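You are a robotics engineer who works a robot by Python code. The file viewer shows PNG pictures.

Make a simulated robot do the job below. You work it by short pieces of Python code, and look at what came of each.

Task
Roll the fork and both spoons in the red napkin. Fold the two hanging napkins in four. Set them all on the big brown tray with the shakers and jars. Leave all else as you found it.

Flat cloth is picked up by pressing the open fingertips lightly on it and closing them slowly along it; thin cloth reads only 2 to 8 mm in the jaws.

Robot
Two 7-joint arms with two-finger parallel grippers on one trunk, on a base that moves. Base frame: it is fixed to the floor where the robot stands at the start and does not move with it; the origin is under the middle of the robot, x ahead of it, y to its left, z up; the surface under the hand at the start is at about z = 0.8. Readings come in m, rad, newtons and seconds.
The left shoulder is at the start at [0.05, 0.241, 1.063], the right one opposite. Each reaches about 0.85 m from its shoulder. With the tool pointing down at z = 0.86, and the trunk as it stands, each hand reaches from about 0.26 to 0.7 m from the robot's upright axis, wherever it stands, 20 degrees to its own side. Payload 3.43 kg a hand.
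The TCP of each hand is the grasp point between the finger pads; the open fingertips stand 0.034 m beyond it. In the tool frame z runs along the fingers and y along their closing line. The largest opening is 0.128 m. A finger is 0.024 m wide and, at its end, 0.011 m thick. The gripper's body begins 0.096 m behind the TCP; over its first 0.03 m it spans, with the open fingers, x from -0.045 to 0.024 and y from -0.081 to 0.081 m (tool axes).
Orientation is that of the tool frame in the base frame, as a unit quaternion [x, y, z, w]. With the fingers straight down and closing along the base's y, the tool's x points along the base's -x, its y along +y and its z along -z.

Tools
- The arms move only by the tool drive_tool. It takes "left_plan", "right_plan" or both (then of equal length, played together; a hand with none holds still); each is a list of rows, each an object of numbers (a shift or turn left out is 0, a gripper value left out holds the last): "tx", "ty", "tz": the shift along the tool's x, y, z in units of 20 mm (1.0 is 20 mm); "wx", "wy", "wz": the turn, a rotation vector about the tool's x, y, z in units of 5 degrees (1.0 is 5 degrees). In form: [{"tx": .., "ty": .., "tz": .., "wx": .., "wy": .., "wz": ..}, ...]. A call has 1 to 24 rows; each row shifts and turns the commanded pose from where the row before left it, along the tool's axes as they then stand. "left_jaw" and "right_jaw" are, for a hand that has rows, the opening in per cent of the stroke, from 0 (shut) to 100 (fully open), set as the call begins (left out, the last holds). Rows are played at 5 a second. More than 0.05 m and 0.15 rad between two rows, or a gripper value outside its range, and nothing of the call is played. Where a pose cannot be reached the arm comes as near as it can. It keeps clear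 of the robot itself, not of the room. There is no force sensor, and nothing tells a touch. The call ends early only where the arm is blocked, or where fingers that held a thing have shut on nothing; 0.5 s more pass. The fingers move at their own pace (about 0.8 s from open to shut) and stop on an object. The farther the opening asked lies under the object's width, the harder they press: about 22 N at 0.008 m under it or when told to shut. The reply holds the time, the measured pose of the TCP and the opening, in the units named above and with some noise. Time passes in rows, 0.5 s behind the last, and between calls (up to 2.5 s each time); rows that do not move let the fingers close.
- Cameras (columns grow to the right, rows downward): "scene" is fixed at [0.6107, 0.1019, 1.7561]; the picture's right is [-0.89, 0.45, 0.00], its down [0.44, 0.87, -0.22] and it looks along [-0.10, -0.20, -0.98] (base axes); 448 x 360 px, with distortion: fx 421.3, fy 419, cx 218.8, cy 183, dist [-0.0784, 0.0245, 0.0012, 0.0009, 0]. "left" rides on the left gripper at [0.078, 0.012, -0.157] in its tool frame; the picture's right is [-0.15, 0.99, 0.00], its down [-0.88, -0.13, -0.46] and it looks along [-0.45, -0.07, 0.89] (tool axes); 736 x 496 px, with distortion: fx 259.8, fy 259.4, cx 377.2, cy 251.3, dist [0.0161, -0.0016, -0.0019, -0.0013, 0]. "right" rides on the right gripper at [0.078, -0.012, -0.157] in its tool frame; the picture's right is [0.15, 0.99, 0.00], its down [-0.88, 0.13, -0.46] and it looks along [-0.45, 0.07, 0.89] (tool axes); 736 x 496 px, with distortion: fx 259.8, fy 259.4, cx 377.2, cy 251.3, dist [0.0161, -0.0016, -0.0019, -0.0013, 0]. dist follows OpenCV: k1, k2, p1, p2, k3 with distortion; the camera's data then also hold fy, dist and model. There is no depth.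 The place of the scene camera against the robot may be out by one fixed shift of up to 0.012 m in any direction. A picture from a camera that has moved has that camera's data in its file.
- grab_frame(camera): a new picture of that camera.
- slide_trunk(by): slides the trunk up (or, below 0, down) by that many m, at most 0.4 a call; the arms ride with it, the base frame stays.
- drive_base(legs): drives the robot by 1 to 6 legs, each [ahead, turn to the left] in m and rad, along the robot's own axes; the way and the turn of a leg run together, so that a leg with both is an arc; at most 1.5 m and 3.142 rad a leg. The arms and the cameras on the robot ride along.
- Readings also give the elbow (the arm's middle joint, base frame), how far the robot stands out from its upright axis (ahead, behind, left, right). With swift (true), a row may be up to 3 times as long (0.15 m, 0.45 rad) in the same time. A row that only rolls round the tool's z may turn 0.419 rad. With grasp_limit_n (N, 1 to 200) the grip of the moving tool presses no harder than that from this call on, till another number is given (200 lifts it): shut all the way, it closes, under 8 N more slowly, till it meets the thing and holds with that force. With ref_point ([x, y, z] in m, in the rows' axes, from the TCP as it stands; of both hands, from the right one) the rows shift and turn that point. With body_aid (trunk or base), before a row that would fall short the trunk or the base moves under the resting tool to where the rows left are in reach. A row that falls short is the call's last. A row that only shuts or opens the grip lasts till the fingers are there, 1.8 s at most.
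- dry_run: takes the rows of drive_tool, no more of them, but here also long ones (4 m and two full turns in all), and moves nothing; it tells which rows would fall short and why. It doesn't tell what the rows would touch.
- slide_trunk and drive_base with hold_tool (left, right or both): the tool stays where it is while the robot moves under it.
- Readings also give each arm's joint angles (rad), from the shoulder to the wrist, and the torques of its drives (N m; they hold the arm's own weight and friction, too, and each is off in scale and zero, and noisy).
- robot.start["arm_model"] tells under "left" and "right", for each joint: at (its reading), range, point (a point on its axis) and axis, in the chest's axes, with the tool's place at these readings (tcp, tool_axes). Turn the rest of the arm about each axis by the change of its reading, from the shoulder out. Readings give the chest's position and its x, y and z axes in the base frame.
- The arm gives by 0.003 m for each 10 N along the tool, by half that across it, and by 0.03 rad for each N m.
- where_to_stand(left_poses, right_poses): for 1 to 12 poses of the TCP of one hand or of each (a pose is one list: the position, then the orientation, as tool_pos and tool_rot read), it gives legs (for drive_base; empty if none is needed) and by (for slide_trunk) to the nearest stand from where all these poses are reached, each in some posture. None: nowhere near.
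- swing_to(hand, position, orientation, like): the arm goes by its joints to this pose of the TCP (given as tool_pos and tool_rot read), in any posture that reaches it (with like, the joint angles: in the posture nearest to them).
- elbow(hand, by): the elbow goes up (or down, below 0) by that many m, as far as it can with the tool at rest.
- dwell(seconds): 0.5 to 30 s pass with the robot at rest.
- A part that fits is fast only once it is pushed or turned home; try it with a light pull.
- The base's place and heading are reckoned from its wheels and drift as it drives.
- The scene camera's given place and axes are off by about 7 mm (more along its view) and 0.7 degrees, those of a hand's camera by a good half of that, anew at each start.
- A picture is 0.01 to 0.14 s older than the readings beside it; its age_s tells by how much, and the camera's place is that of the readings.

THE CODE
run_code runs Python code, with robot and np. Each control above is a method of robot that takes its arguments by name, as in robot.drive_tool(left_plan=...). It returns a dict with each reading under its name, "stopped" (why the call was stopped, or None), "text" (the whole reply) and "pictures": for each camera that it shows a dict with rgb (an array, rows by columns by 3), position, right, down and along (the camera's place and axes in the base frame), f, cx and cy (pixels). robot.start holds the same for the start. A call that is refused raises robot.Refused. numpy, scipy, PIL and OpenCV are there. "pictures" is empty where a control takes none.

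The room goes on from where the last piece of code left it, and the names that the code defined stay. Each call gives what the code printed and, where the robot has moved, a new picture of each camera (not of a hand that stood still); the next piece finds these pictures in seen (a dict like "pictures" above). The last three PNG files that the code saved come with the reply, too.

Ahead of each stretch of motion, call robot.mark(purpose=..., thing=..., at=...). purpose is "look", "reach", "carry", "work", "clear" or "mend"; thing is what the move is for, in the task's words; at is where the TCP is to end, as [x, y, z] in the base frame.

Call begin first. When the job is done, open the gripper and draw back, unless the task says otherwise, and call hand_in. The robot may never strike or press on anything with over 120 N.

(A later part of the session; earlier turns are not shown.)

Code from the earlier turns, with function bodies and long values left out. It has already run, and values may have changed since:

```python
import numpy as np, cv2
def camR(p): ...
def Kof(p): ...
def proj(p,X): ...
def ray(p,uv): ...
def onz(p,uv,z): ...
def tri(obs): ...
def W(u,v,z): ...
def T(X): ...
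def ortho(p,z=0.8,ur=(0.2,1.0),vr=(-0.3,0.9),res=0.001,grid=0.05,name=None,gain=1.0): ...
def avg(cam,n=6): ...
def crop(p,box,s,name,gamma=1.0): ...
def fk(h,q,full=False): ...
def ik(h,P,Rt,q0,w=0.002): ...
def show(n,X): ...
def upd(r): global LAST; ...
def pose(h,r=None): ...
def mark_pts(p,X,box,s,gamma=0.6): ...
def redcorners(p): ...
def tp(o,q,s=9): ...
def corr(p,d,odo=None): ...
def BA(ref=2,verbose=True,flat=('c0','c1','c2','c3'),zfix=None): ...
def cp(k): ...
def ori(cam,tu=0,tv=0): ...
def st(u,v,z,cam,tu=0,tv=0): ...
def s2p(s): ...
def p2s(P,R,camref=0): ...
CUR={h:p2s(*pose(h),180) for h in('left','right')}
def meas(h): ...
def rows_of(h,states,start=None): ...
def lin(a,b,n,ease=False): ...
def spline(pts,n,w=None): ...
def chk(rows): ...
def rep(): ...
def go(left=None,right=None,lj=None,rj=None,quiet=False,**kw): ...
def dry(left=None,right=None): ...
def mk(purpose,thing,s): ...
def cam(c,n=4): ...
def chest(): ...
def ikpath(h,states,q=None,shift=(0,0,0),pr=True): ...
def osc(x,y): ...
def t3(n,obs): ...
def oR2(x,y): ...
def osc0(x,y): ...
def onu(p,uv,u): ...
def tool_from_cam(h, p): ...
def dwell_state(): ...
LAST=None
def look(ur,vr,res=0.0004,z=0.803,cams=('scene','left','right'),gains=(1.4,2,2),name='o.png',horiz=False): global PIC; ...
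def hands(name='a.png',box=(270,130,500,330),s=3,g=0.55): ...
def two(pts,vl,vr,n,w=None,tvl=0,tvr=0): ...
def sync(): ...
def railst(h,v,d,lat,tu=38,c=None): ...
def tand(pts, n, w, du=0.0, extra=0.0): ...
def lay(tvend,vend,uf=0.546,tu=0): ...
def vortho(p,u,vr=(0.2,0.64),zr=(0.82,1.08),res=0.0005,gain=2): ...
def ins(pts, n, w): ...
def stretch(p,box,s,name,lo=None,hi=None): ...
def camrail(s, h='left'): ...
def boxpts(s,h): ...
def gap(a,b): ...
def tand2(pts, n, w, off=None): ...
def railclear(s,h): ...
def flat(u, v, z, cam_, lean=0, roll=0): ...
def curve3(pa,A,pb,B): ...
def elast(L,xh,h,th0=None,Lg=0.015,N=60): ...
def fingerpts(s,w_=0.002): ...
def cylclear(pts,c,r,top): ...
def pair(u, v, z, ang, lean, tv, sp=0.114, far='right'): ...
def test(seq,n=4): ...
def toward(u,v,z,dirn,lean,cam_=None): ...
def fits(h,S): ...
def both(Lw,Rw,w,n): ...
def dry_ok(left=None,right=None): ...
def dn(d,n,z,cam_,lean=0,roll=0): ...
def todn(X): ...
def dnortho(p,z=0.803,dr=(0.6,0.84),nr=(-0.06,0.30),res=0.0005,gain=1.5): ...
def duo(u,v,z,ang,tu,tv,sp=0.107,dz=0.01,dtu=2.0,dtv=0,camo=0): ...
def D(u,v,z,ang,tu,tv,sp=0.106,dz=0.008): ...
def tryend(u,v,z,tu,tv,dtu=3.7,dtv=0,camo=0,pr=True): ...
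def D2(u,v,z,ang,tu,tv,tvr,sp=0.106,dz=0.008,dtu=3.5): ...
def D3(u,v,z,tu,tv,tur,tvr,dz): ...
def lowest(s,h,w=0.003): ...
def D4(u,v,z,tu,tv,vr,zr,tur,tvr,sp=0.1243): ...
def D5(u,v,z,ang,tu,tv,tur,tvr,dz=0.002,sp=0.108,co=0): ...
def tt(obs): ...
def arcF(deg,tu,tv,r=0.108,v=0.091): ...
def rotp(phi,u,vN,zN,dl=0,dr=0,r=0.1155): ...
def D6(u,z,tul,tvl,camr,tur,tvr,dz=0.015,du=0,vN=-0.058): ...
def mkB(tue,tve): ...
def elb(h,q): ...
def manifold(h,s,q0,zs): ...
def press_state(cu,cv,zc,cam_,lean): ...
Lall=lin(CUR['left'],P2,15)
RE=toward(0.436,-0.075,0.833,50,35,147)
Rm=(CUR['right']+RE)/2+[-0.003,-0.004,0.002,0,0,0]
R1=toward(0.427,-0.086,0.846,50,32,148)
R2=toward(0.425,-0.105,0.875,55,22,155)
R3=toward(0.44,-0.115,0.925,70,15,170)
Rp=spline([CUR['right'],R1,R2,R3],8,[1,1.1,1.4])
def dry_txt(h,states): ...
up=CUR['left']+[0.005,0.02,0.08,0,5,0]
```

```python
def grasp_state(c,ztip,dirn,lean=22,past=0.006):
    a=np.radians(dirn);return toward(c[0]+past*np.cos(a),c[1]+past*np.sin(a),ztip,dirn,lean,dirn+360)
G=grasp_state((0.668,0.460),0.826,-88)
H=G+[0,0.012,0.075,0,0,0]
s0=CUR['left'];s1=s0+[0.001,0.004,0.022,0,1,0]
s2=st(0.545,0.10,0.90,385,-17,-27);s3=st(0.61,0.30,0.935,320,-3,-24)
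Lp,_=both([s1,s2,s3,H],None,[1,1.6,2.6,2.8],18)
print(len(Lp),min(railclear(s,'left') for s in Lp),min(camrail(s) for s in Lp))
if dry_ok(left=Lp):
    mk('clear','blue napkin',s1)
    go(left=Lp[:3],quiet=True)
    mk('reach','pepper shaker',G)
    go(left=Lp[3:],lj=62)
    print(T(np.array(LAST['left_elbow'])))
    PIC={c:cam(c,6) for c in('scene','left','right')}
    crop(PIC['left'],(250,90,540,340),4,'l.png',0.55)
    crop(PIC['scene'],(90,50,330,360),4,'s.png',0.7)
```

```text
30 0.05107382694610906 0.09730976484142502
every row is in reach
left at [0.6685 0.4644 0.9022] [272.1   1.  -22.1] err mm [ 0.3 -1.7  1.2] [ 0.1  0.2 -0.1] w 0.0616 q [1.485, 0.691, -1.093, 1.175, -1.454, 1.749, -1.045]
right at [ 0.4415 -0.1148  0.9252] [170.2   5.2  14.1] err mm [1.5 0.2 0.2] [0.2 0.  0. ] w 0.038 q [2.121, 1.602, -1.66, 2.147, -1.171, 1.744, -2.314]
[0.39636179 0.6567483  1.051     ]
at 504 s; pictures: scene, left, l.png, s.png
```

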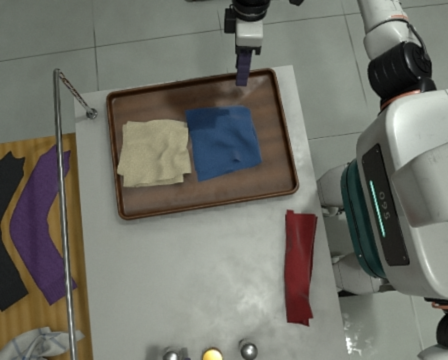

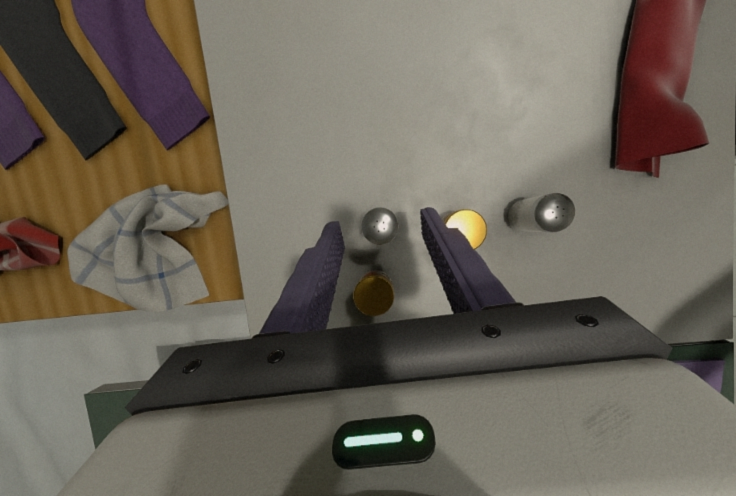

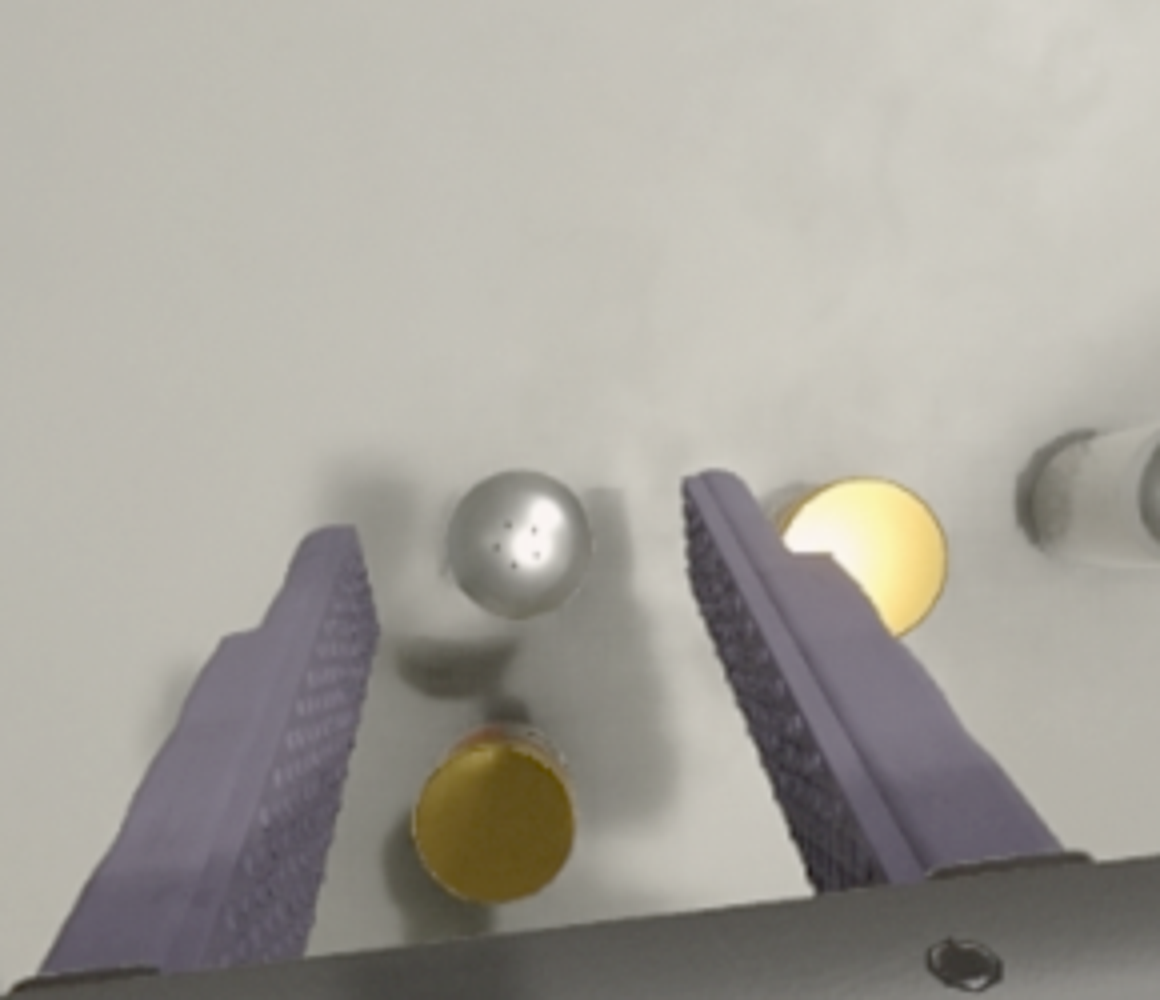

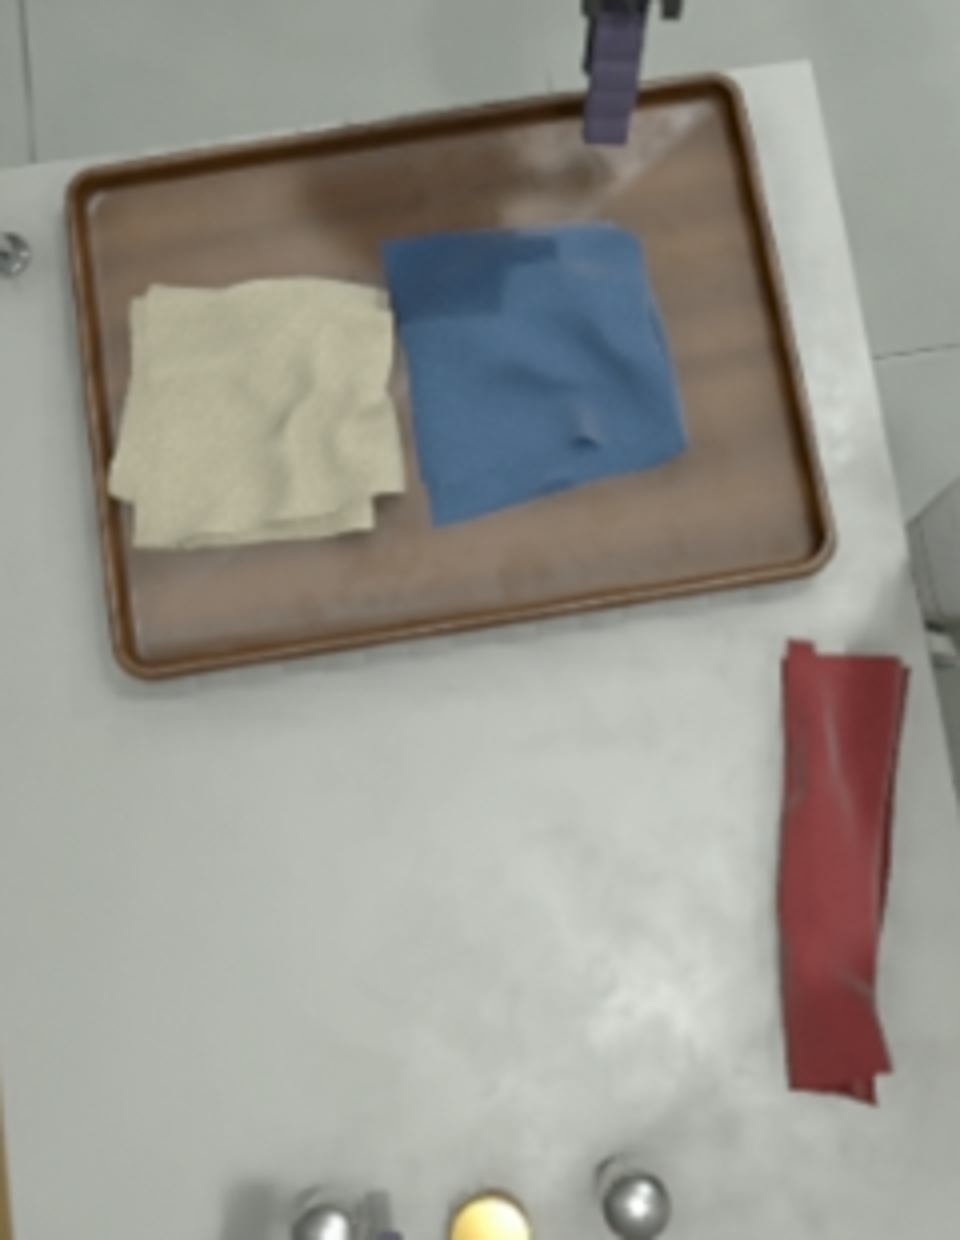

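```python
S,Lc,Rc_=PIC['scene'],PIC['left'],PIC['right']
crop(Rc_,(600,170,736,310),7,'r.png',0.6)
crop(Lc,(490,180,590,245),8,'l.png',0.6)
print(T(np.array(Lc['position'])))
for n,px,z,d in(('pepper',(380.3,226.3),0.866,36.5),('orange',(373.8,295.5),0.852,40),('jam',(466,230),0.852,41),('salt',(555,212),0.866,39)):
    X=onz(Lc,px,z);print(n,T(X).round(4),'dia',np.linalg.norm(onz(Lc,(px[0],px[1]-d/2),z)-onz(Lc,(px[0],px[1]+d/2),z)).round(4))
print(tt([(S,(90+490/4,50+1232/4)),(Lc,(466,230))]),tt([(S,(90+636/4,50+1205/4)),(Lc,(555,212))]))
```

```text
[0.66095923 0.46785011 1.10450696]
pepper [0.6698 0.4641 0.866 ] dia 0.0332
orange [0.6841 0.5312 0.852 ] dia 0.0405
jam [0.5895 0.4763 0.852 ] dia 0.039
salt [0.5163 0.4687 0.866 ] dia 0.0339
(array([0.5852, 0.4753, 0.8338]), [0.0019, 0.0019]) (array([0.5082, 0.4681, 0.8522]), [0.0007, 0.0007])
at 504 s; pictures: r.png, l.png
```

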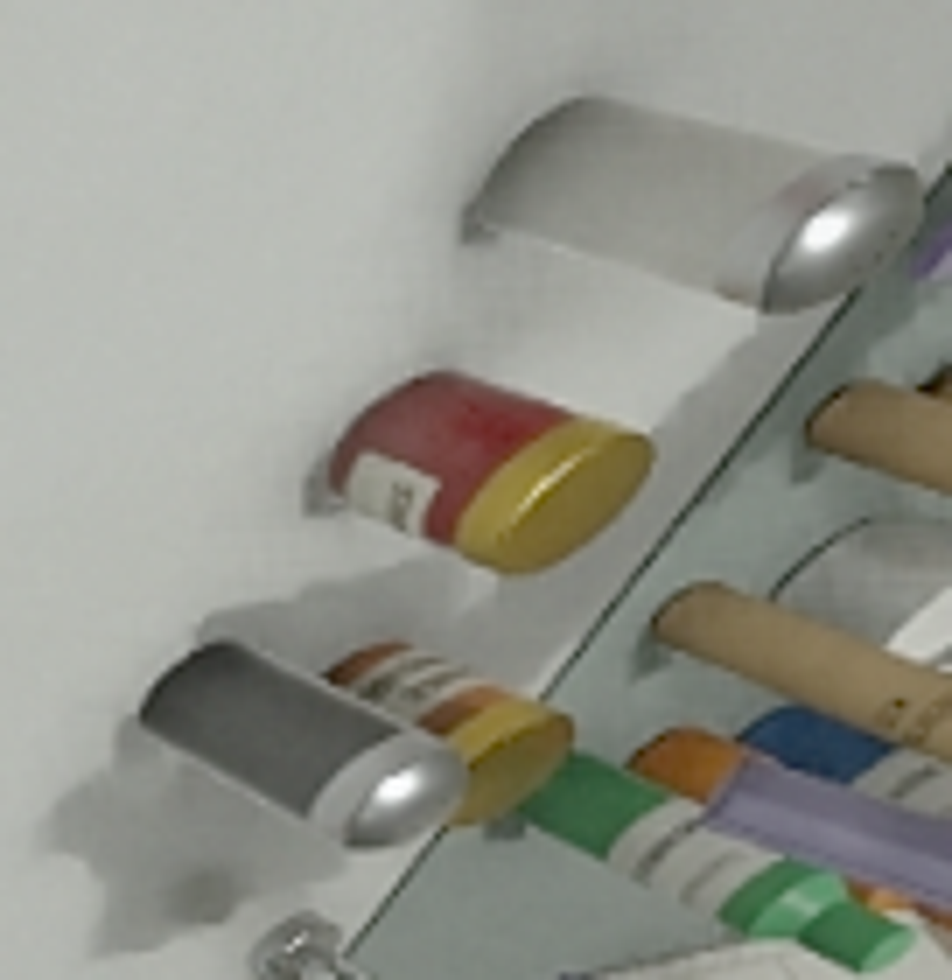

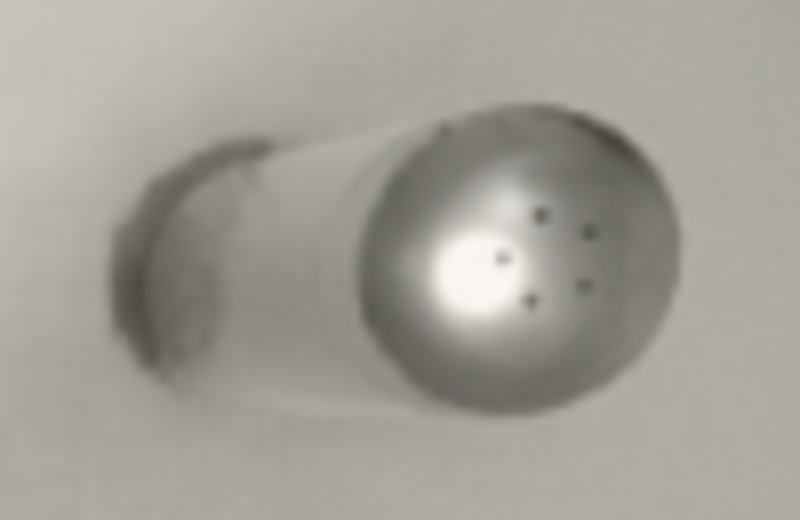

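```python
ITEM={'pepper':(0.6698,0.4641),'orange':(0.6841,0.5312),'jam':(0.5890,0.4763),'salt':(0.5150,0.4687)}
c=np.array(ITEM['pepper'])+[-0.0003,0.0015]
G=grasp_state(c,0.825,-88)
Lp=lin(CUR['left'],G,6,ease=True)
print([round(cylclear(fingerpts(G,0.054),ITEM[k],0.02,0.856),4) for k in('orange','jam')])
if dry_ok(left=Lp):
    mk('reach','pepper shaker',G)
    go(left=Lp,lj=54)
    crop(cam('left',4),(270,130,500,340),4,'l0.png',0.55)
    go(left=[G],lj=0,grasp_limit_n=14)
    crop(cam('left',4),(270,130,500,340),4,'l.png',0.55)
    crop(cam('right',6),(600,170,736,310),7,'r.png',0.6)
```

```text
[0.0311, 0.0162]
every row is in reach
left at [0.6695 0.4587 0.8266] [272.1   1.  -22.1] err mm [-0.2 -0.9  1.6] [ 0.1  0.2 -0.1] w 0.0536 q [1.347, 0.709, -1.121, 1.222, -1.496, 1.611, -1.077]
right at [ 0.4415 -0.1148  0.9252] [170.2   5.2  14.1] err mm [1.5 0.2 0.2] [0.2 0.  0. ] w 0.038 q [2.121, 1.602, -1.66, 2.147, -1.171, 1.744, -2.314]
left at [0.6695 0.4587 0.8268] [272.1   1.  -22.1] err mm [-0.2 -0.9  1.8] [ 0.1  0.2 -0.1] w 0.0358 q [1.347, 0.709, -1.121, 1.222, -1.494, 1.611, -1.075]
right at [ 0.4415 -0.1148  0.9252] [170.2   5.2  14.1] err mm [1.5 0.2 0.2] [0.2 0.  0. ] w 0.038 q [2.121, 1.602, -1.66, 2.147, -1.171, 1.744, -2.314]
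at 507 s; pictures: scene, left, l0.png, l.png, r.png
```

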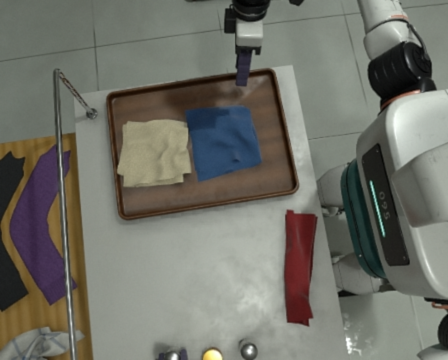

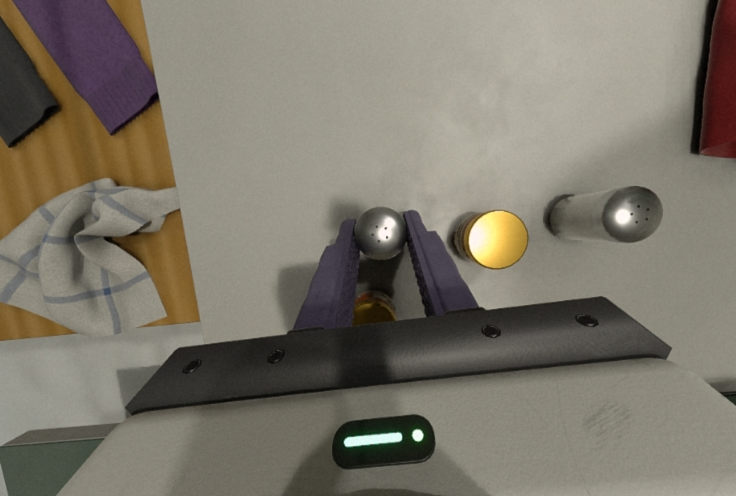

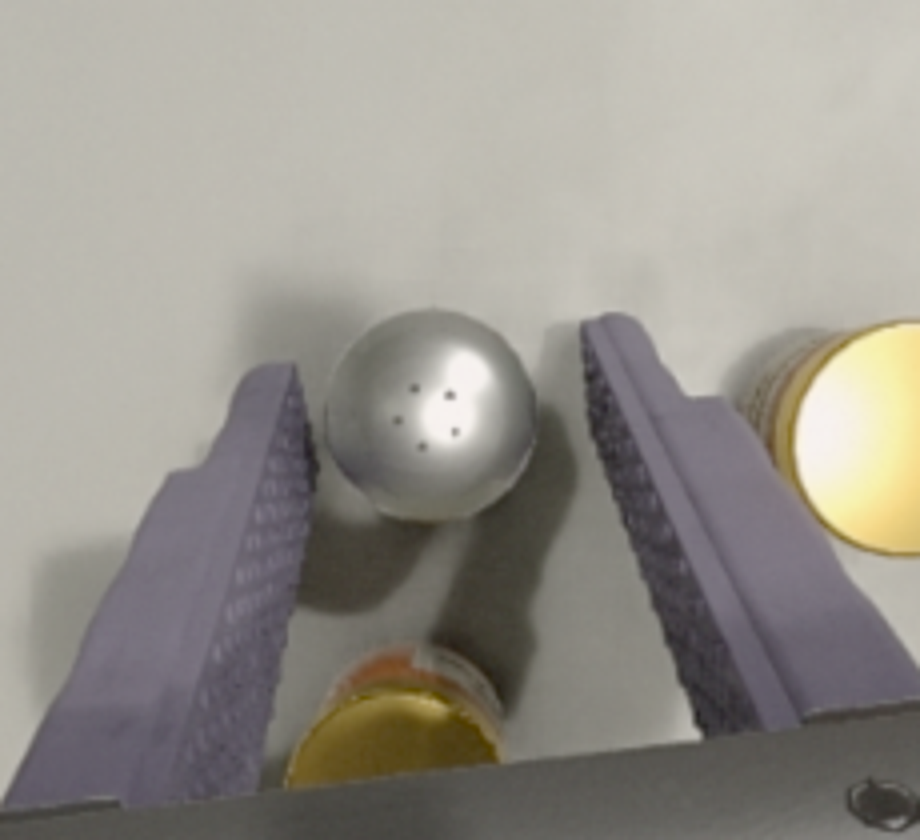

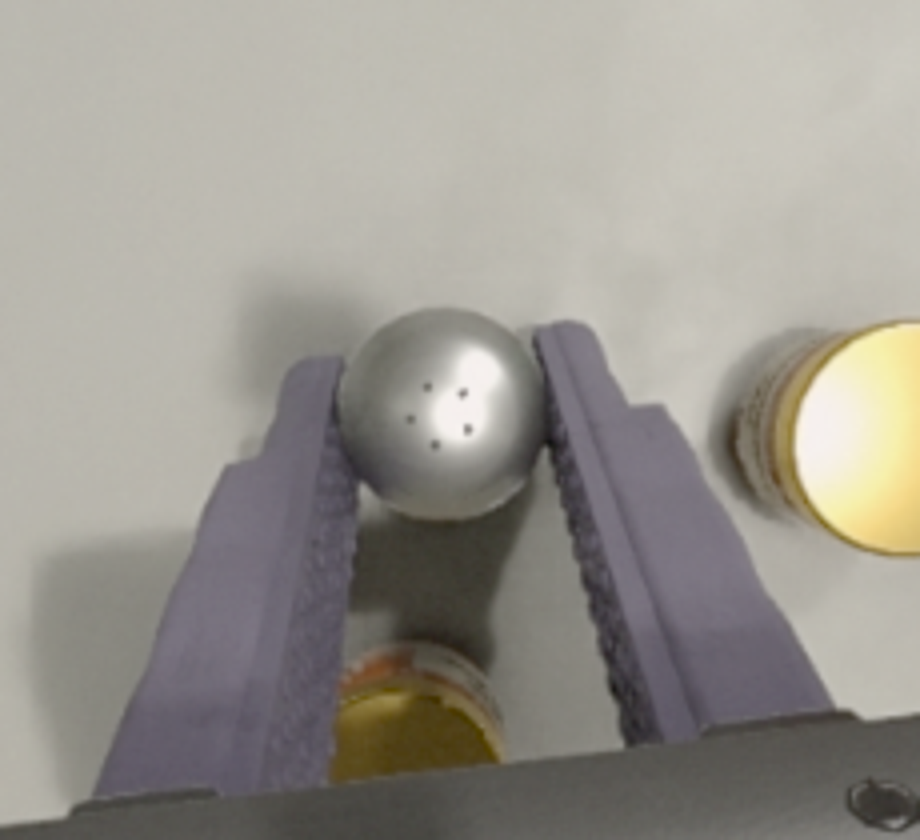

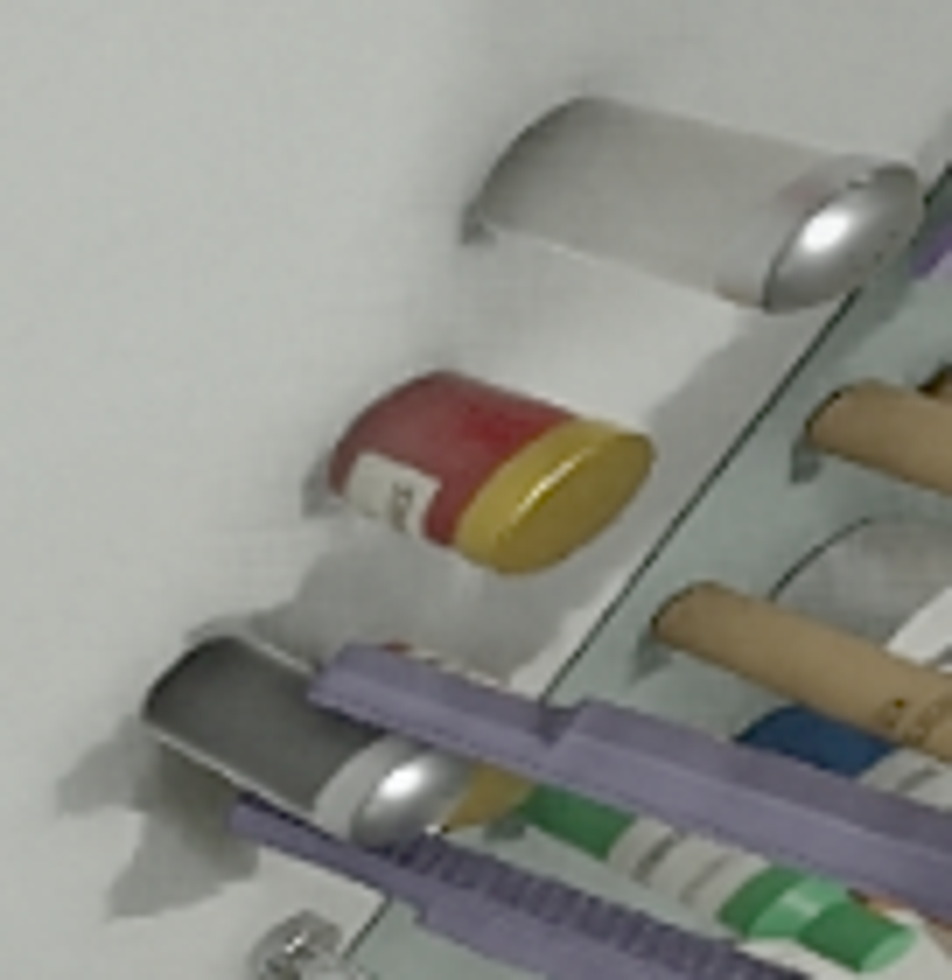

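```python
def carry_path(G,Pl,lift=0.055,pre=0.012,n=18):
    a=G+[0,-0.002,0.022,0,0,0];b=G+(Pl-G)*0.22;b[2]=G[2]+lift
    c_=G+(Pl-G)*0.88;c_[2]=G[2]+lift;d=Pl+[0,0.002,0.03,0,0,0];e=Pl+[0,0,pre,0,0,0]
    return both([a,b,c_,d,e],None,[1,1.5,3.6,1.3,1],n)[0]
Pl=grasp_state((0.705,0.107),0.830,-60)
Lp=carry_path(CUR['left'],Pl)
print(len(Lp),min(railclear(s,'left') for s in Lp),min(camrail(s) for s in Lp))
print(np.round(np.array(Lp)[:,:3],3).tolist())
if dry_ok(left=Lp+[Pl]):
    mk('carry','pepper shaker',Pl)
    go(left=Lp)
    print(T(np.array(LAST['left_elbow'])))
    look((0.62,0.78),(0.03,0.18),res=0.0003,z=0.806,horiz=True,name='o2.png')
    crop(PIC['left'],(270,130,500,340),4,'l.png',0.55)
```

```text
18 0.03639872587463815 0.07402102824867114
[[0.67, 0.459, 0.835], [0.67, 0.458, 0.846], [0.671, 0.448, 0.858], [0.674, 0.422, 0.871], [0.677, 0.391, 0.879], [0.68, 0.363, 0.88], [0.683, 0.332, 0.88], [0.687, 0.298, 0.88], [0.691, 0.263, 0.88], [0.694, 0.229, 0.88], [0.698, 0.197, 0.88], [0.701, 0.169, 0.88], [0.703, 0.146, 0.88], [0.705, 0.127, 0.876], [0.707, 0.11, 0.868], [0.708, 0.104, 0.859], [0.708, 0.102, 0.851], [0.708, 0.102, 0.842]]
every row is in reach
left at [0.7078 0.1004 0.8426] [300.   11.3 -19.1] err mm [-0.2 -1.4  0.6] [ 0.   0.3 -0. ] w 0.0358 q [1.511, -0.157, -1.297, 0.791, -1.751, 1.347, -0.19]
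right at [ 0.4416 -0.1148  0.9252] [170.2   5.2  14.1] err mm [1.6 0.2 0.2] [0.2 0.  0. ] w 0.038 q [2.121, 1.602, -1.66, 2.147, -1.171, 1.744, -2.314]
[0.45633227 0.40783558 1.05      ]
at 511 s; pictures: scene, left, o2.png, l.png
```

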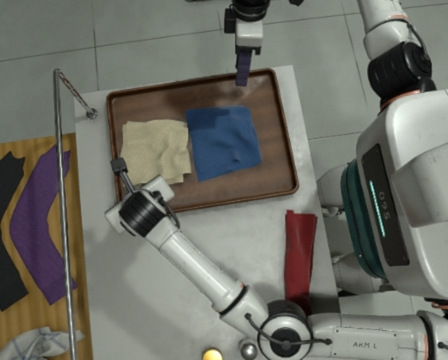

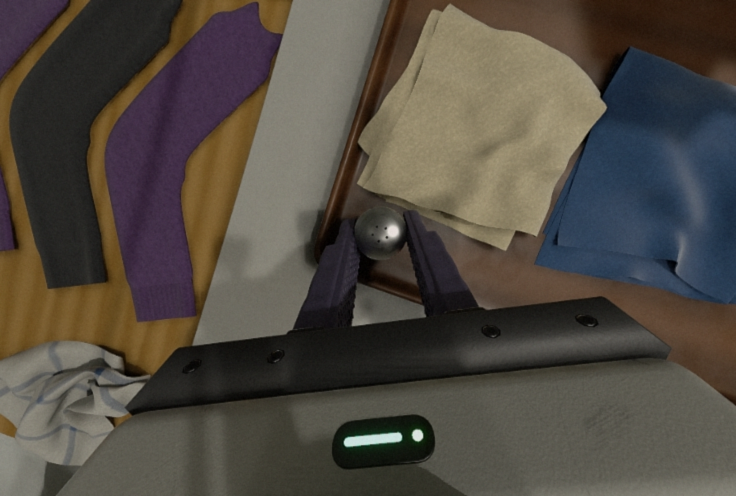

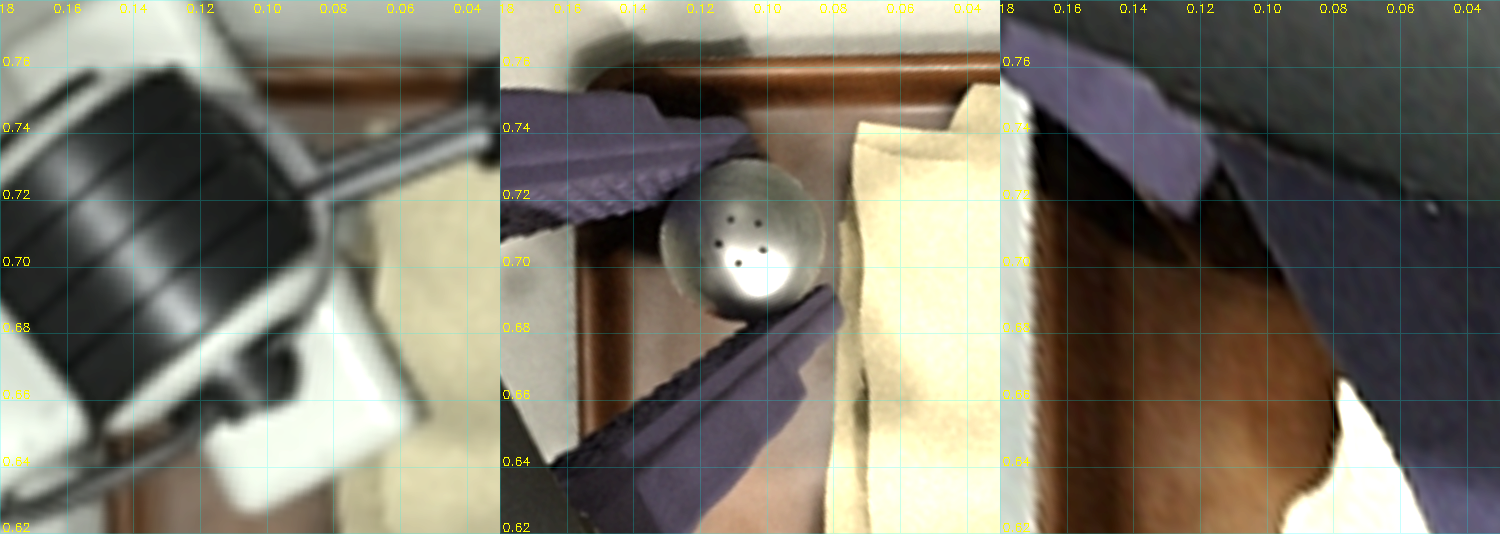

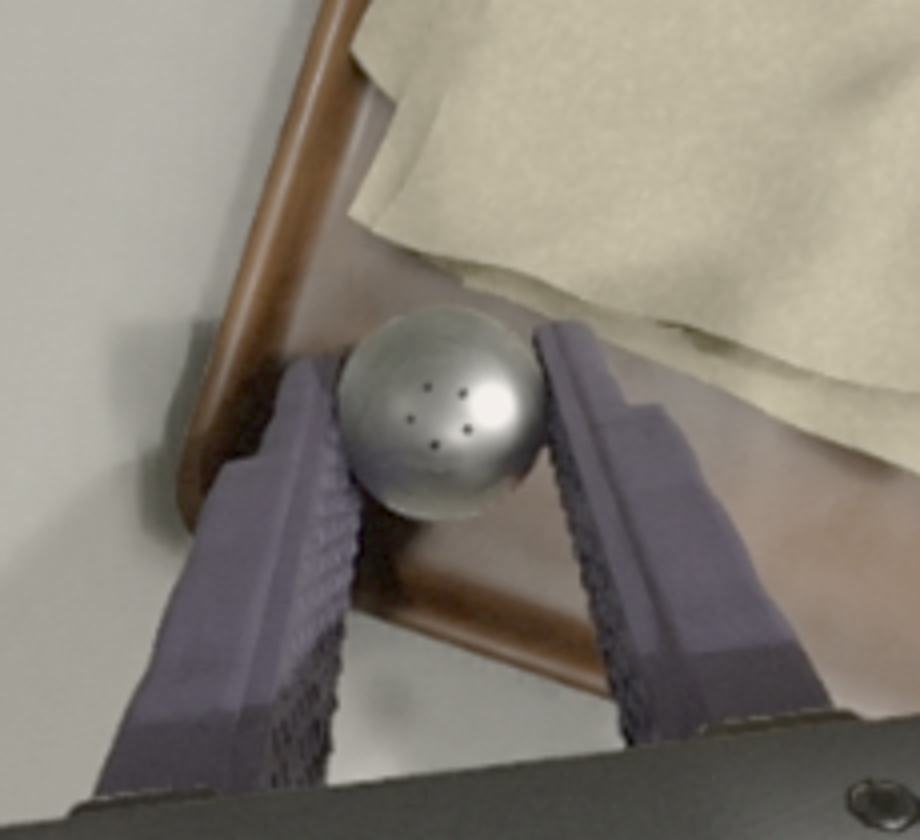

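```python
go(left=lin(CUR['left'],Pl,3,ease=True))
crop(cam('left',4),(270,130,500,340),4,'l.png',0.55)
print(LAST['left_joint torques'])
```

```text
left at [0.7076 0.1009 0.8327] [300.   11.4 -19.2] err mm [-0.4 -0.9  2.7] [-0.   0.4 -0.2] w 0.0358 q [1.494, -0.152, -1.306, 0.796, -1.756, 1.332, -0.19]
right at [ 0.4412 -0.1147  0.9254] [170.2   5.2  14.1] err mm [1.2 0.3 0.4] [0.2 0.  0. ] w 0.038 q [2.121, 1.602, -1.66, 2.147, -1.171, 1.744, -2.316]
[8.83, -1.5, 5.39, -0.95, 0.15, -0.22, 0.03]
at 512 s; pictures: scene, left, l.png
```

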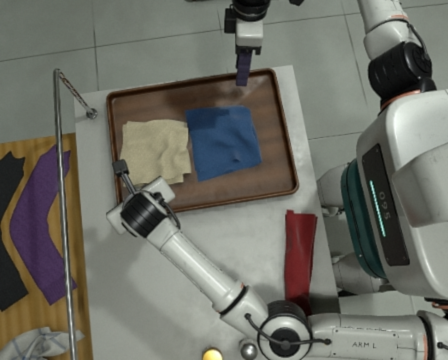

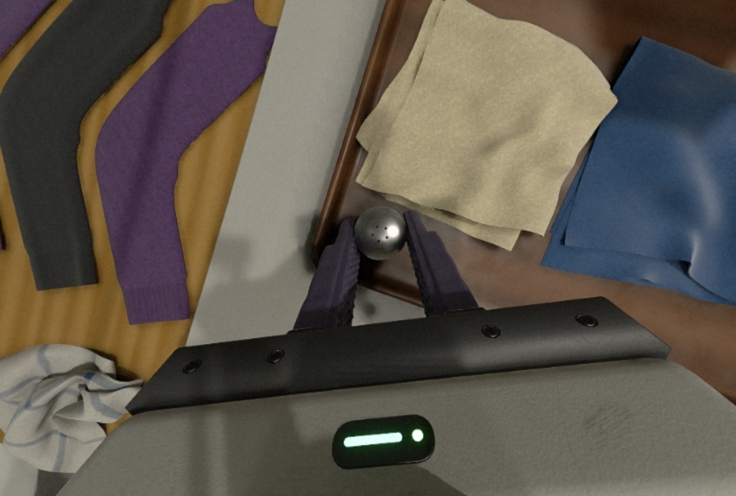

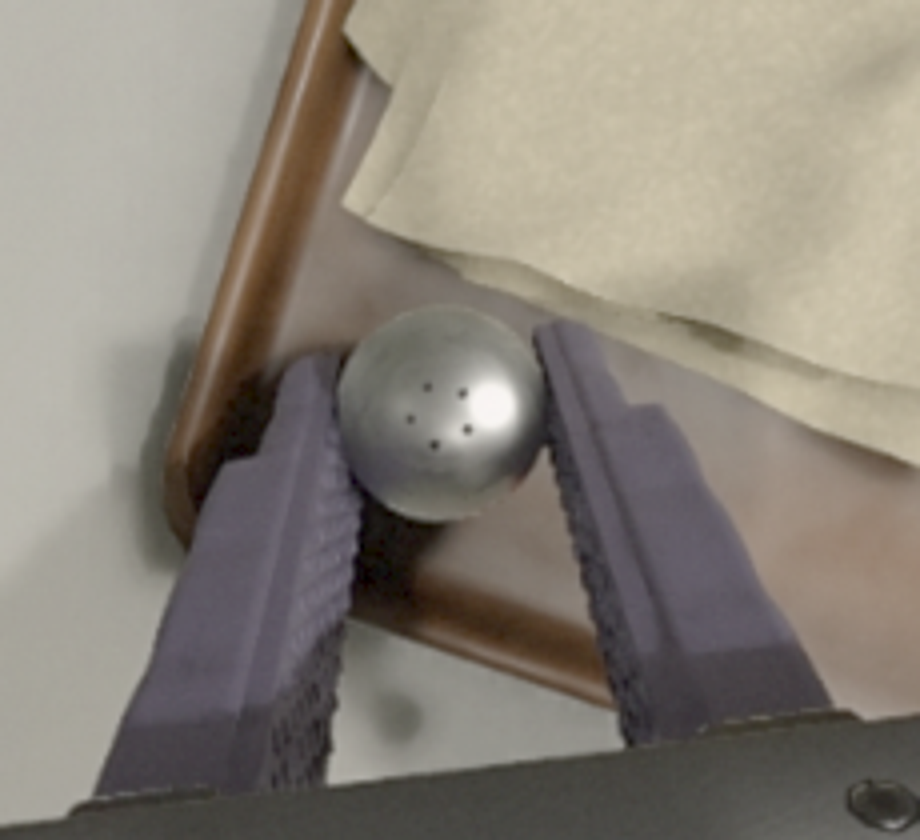

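```python
def leave_to(H,n=16):
    s0=CUR['left'];b=np.array([-s0[4],-s0[5]]);b/=np.linalg.norm(b)
    s1=s0+[b[0]*0.011,b[1]*0.011,0.028,0,0,0];s2=s0+[b[0]*0.05,b[1]*0.05,0.068,0,0,0]
    s3=s2+(H-s2)*0.6;s3[2]=max(s2[2],H[2])+0.008
    return both([s1,s2,s3,H],None,[1,1.3,2.8,2.6],n)[0]
G=grasp_state(np.array(ITEM['salt'])+[0.001,0.001],0.825,-60)
H=G+[-0.005,0.008,0.075,0,0,0]
Lp=leave_to(H)
print(len(Lp),min(cylclear(fingerpts(s,0.05),(0.705,0.1055),0.018,0.883) for s in Lp),min(railclear(s,'left') for s in Lp))
print([round(cylclear(fingerpts(G,0.054),ITEM[k],0.02,0.856),4) for k in('jam',)])
if dry_ok(left=Lp+[G]):
    mk('clear','pepper shaker',Lp[3])
    go(left=[CUR['left']],lj=52,quiet=True)
    go(left=Lp[:4],quiet=True)
    mk('reach','salt shaker',G)
    go(left=Lp[4:],lj=56)
    print(T(np.array(LAST['left_elbow'])))
    PIC={c:cam(c,6) for c in('scene','left','right')}
    crop(PIC['left'],(250,90,540,340),4,'l.png',0.55)
    crop(PIC['scene'],(90,50,330,360),3,'s.png',0.7)
```

```text
16 0.0172319486718656 0.04365816394658499
[0.0115]
every row is in reach
left at [0.514  0.4715 0.9014] [299.9  11.3 -19. ] err mm [ 0.  -1.   1.4] [-0.1  0.3  0.1] w 0.0557 q [1.326, 1.222, -0.969, 2.1, -1.375, 1.559, -0.22]
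right at [ 0.4415 -0.1149  0.9251] [170.2   5.2  14.1] err mm [1.5 0.1 0.1] [0.2 0.  0. ] w 0.038 q [2.122, 1.6, -1.656, 2.143, -1.169, 1.745, -2.314]
[0.26372066 0.75543128 1.043     ]
at 517 s; pictures: scene, left, l.png, s.png
```

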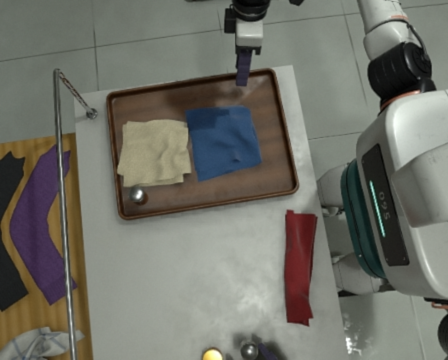

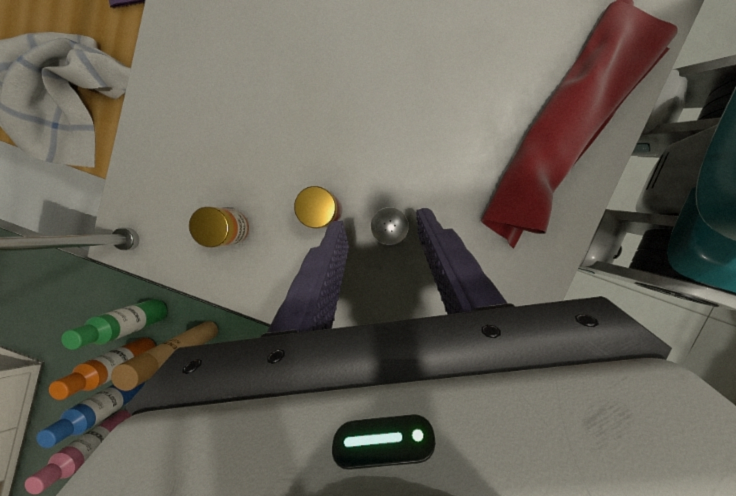

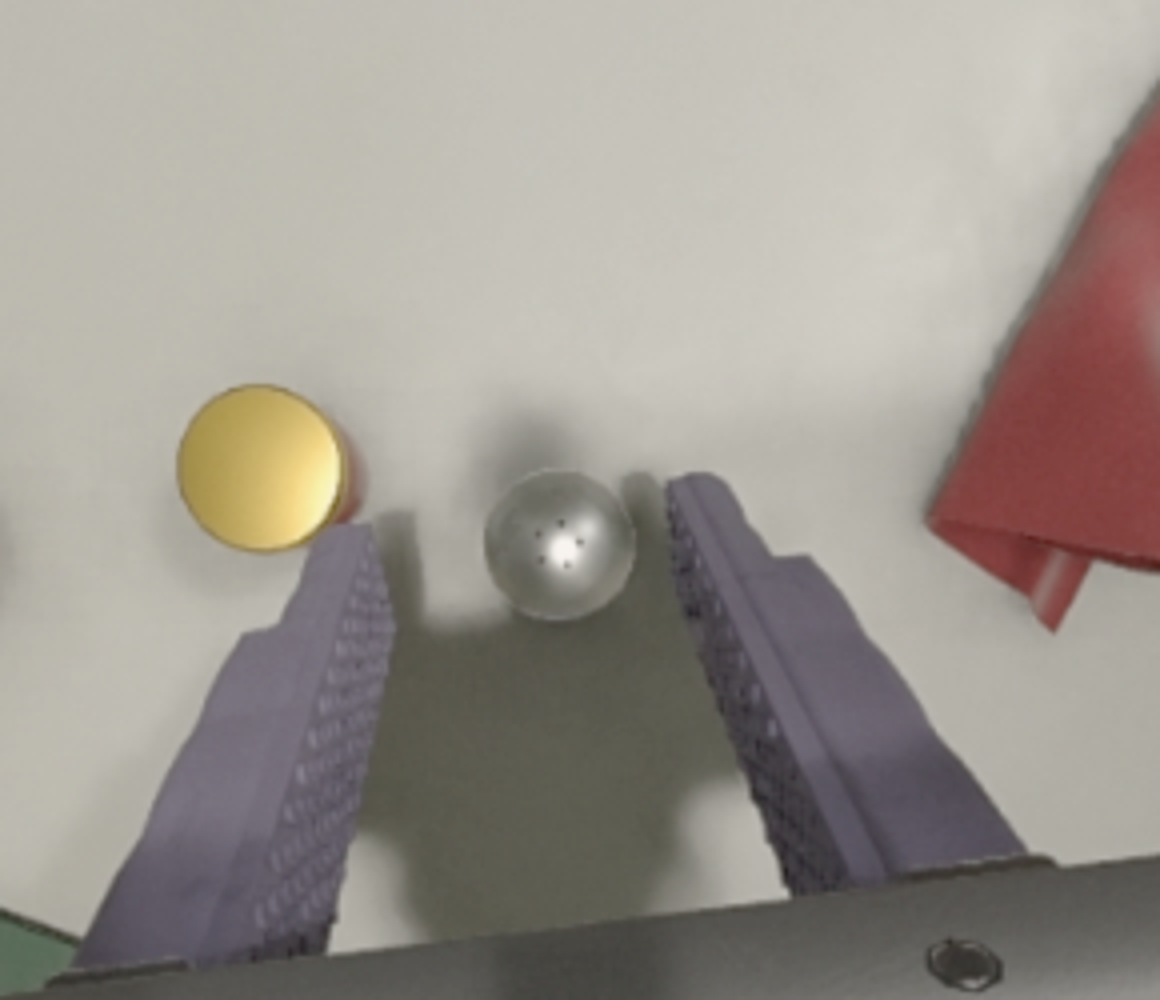

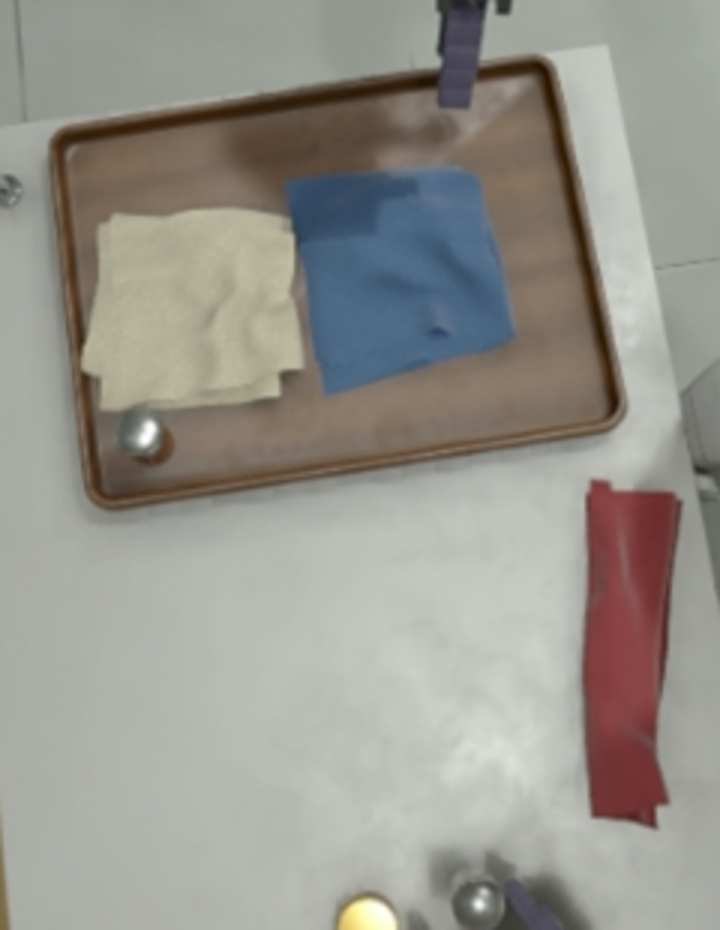

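```python
Lc=PIC['left']
for n,px,z in(('salt',(250+560/4,90+545/4),0.868),('jam',(250+260/4,90+468/4),0.852),('orange',(210,227),0.852)):
    print(n,T(onz(Lc,px,z)).round(4))
crop(PIC['right'],(560,20,736,400),3,'r.png',0.6)
print(T(np.array(Lc['position'])))
for px in((120,378),(68,339),(57,390),(45,437),(35,482)):
    print([T(onz(Lc,px,z)).round(3).tolist() for z in(0.88,0.93)])
```

```text
salt [0.5076 0.4698 0.868 ]
jam [0.5825 0.4773 0.852 ]
orange [0.6752 0.532  0.852 ]
[0.50532033 0.47045076 1.10356139]
[[0.697, 0.692, 0.88], [0.654, 0.642, 0.93]]
[[0.754, 0.673, 0.88], [0.698, 0.628, 0.93]]
[[0.752, 0.727, 0.88], [0.696, 0.669, 0.93]]
[[0.751, 0.778, 0.88], [0.696, 0.709, 0.93]]
[[0.749, 0.829, 0.88], [0.694, 0.749, 0.93]]
at 517 s; pictures: r.png
```

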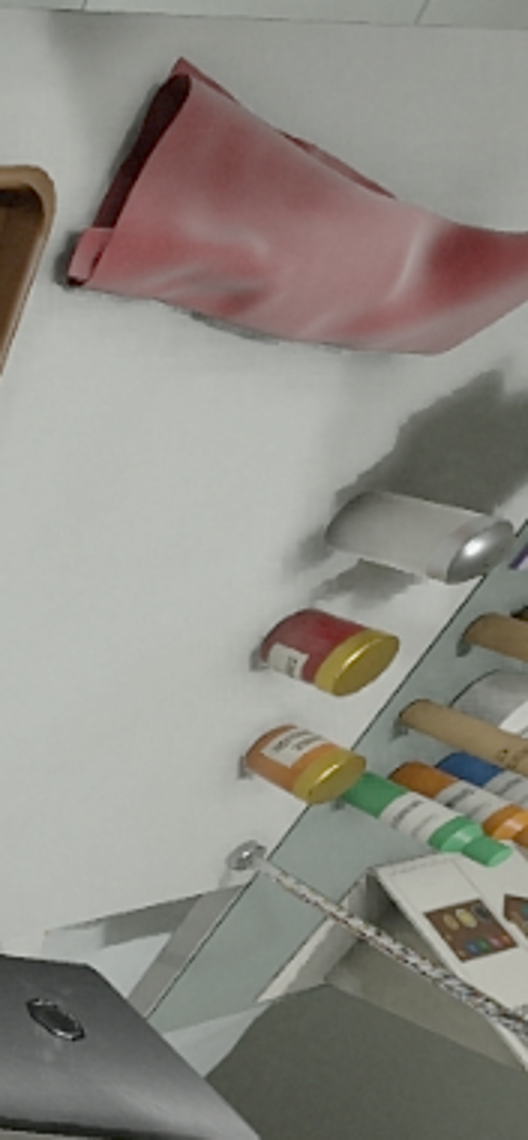

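```python
HOV2=PIC['left'];RV=PIC['right']
ITEM.update(salt=(0.5093,0.4708),jam=(0.5880,0.4775),orange=(0.6870,0.5350))
G=grasp_state(np.array(ITEM['salt'])+[0,0.001],0.822,-60)
Lp=lin(CUR['left'],G,6,ease=True)
print(round(cylclear(fingerpts(G,0.054),ITEM['jam'],0.021,0.842),4))
if dry_ok(left=Lp):
    mk('reach','salt shaker',G)
    go(left=Lp,lj=54)
    print(T(np.array(LAST['left_elbow'])))
    crop(cam('left',4),(270,130,500,340),3,'l0.png',0.55)
    go(left=[G],lj=0,grasp_limit_n=14)
    crop(cam('left',4),(270,130,500,340),3,'l.png',0.55)
```

```text
0.0161
every row is in reach
left at [0.5125 0.4659 0.8228] [300.   11.2 -18.8] err mm [ 0.2 -0.7  0.8] [-0.   0.2  0.3] w 0.0557 q [1.15, 1.257, -1.051, 2.157, -1.531, 1.368, -0.246]
right at [ 0.4416 -0.1148  0.9252] [170.2   5.2  14.1] err mm [1.6 0.2 0.2] [0.2 0.  0. ] w 0.038 q [2.122, 1.6, -1.656, 2.145, -1.169, 1.745, -2.314]
[0.24978923 0.7591616  1.025     ]
left at [0.5123 0.4659 0.824 ] [300.   11.2 -18.8] err mm [-0.  -0.7  2. ] [-0.   0.2  0.3] w 0.0358 q [1.152, 1.257, -1.049, 2.157, -1.529, 1.37, -0.244]
right at [ 0.4415 -0.1148  0.9252] [170.2   5.2  14.1] err mm [1.5 0.2 0.2] [0.2 0.  0. ] w 0.038 q [2.122, 1.6, -1.656, 2.145, -1.169, 1.745, -2.314]
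at 520 s; pictures: scene, left, l0.png, l.png
```

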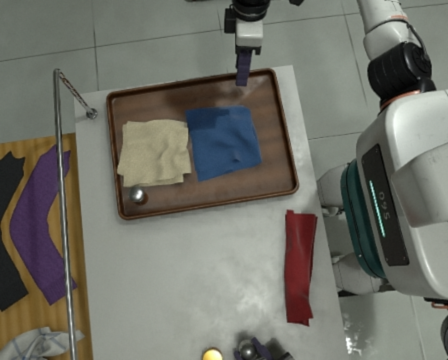

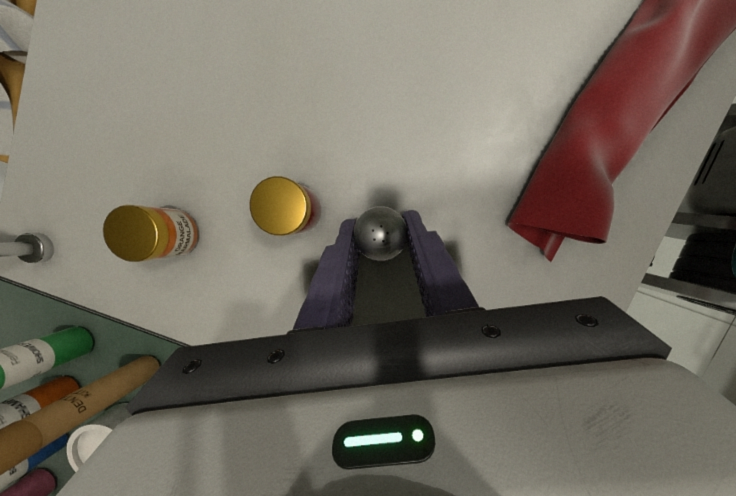

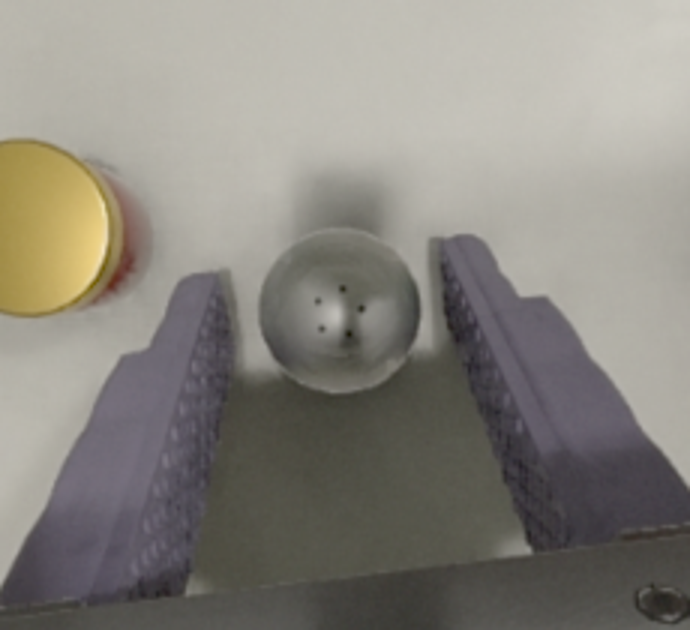

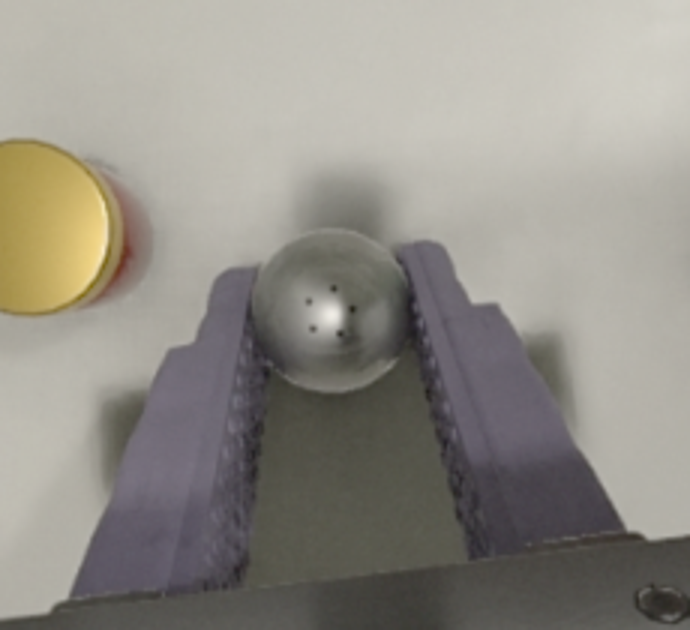

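```python
HOV3=cam('left',6)
Pl=grasp_state((0.638,0.1085),0.828,-60)
Lp=carry_path(CUR['left'],Pl,pre=0.010)
Lp=Lp+[Pl+[0,0,0.004,0,0,0],Pl]
print(len(Lp),min(cylclear(fingerpts(s,0.05),(0.705,0.1055),0.018,0.87) for s in Lp),min(cylclear(fingerpts(s,0.036),ITEM['jam'],0.021,0.842) for s in Lp))
if dry_ok(left=Lp):
    mk('carry','salt shaker',Pl)
    go(left=Lp)
    print(T(np.array(LAST['left_elbow'])),LAST['left_joint torques'])
    crop(cam('left',4),(250,110,540,340),3,'l.png',0.55)
```

```text
20 0.009489845443728835 0.02452186765029719
every row is in reach
left at [0.6408 0.1019 0.8301] [300.   11.3 -19.2] err mm [-0.2 -1.4  2.1] [-0.   0.3 -0.1] w 0.0358 q [1.431, -0.002, -1.311, 1.241, -1.836, 1.386, 0.094]
right at [ 0.4415 -0.1147  0.9253] [170.2   5.2  14.1] err mm [1.5 0.3 0.3] [0.2 0.  0. ] w 0.038 q [2.119, 1.602, -1.66, 2.147, -1.173, 1.742, -2.316]
[0.45927508 0.45528387 1.025     ] [8.96, -1.98, 7.56, -0.41, -0.04, -0.35, 0.01]
at 524 s; pictures: scene, left, l.png
```

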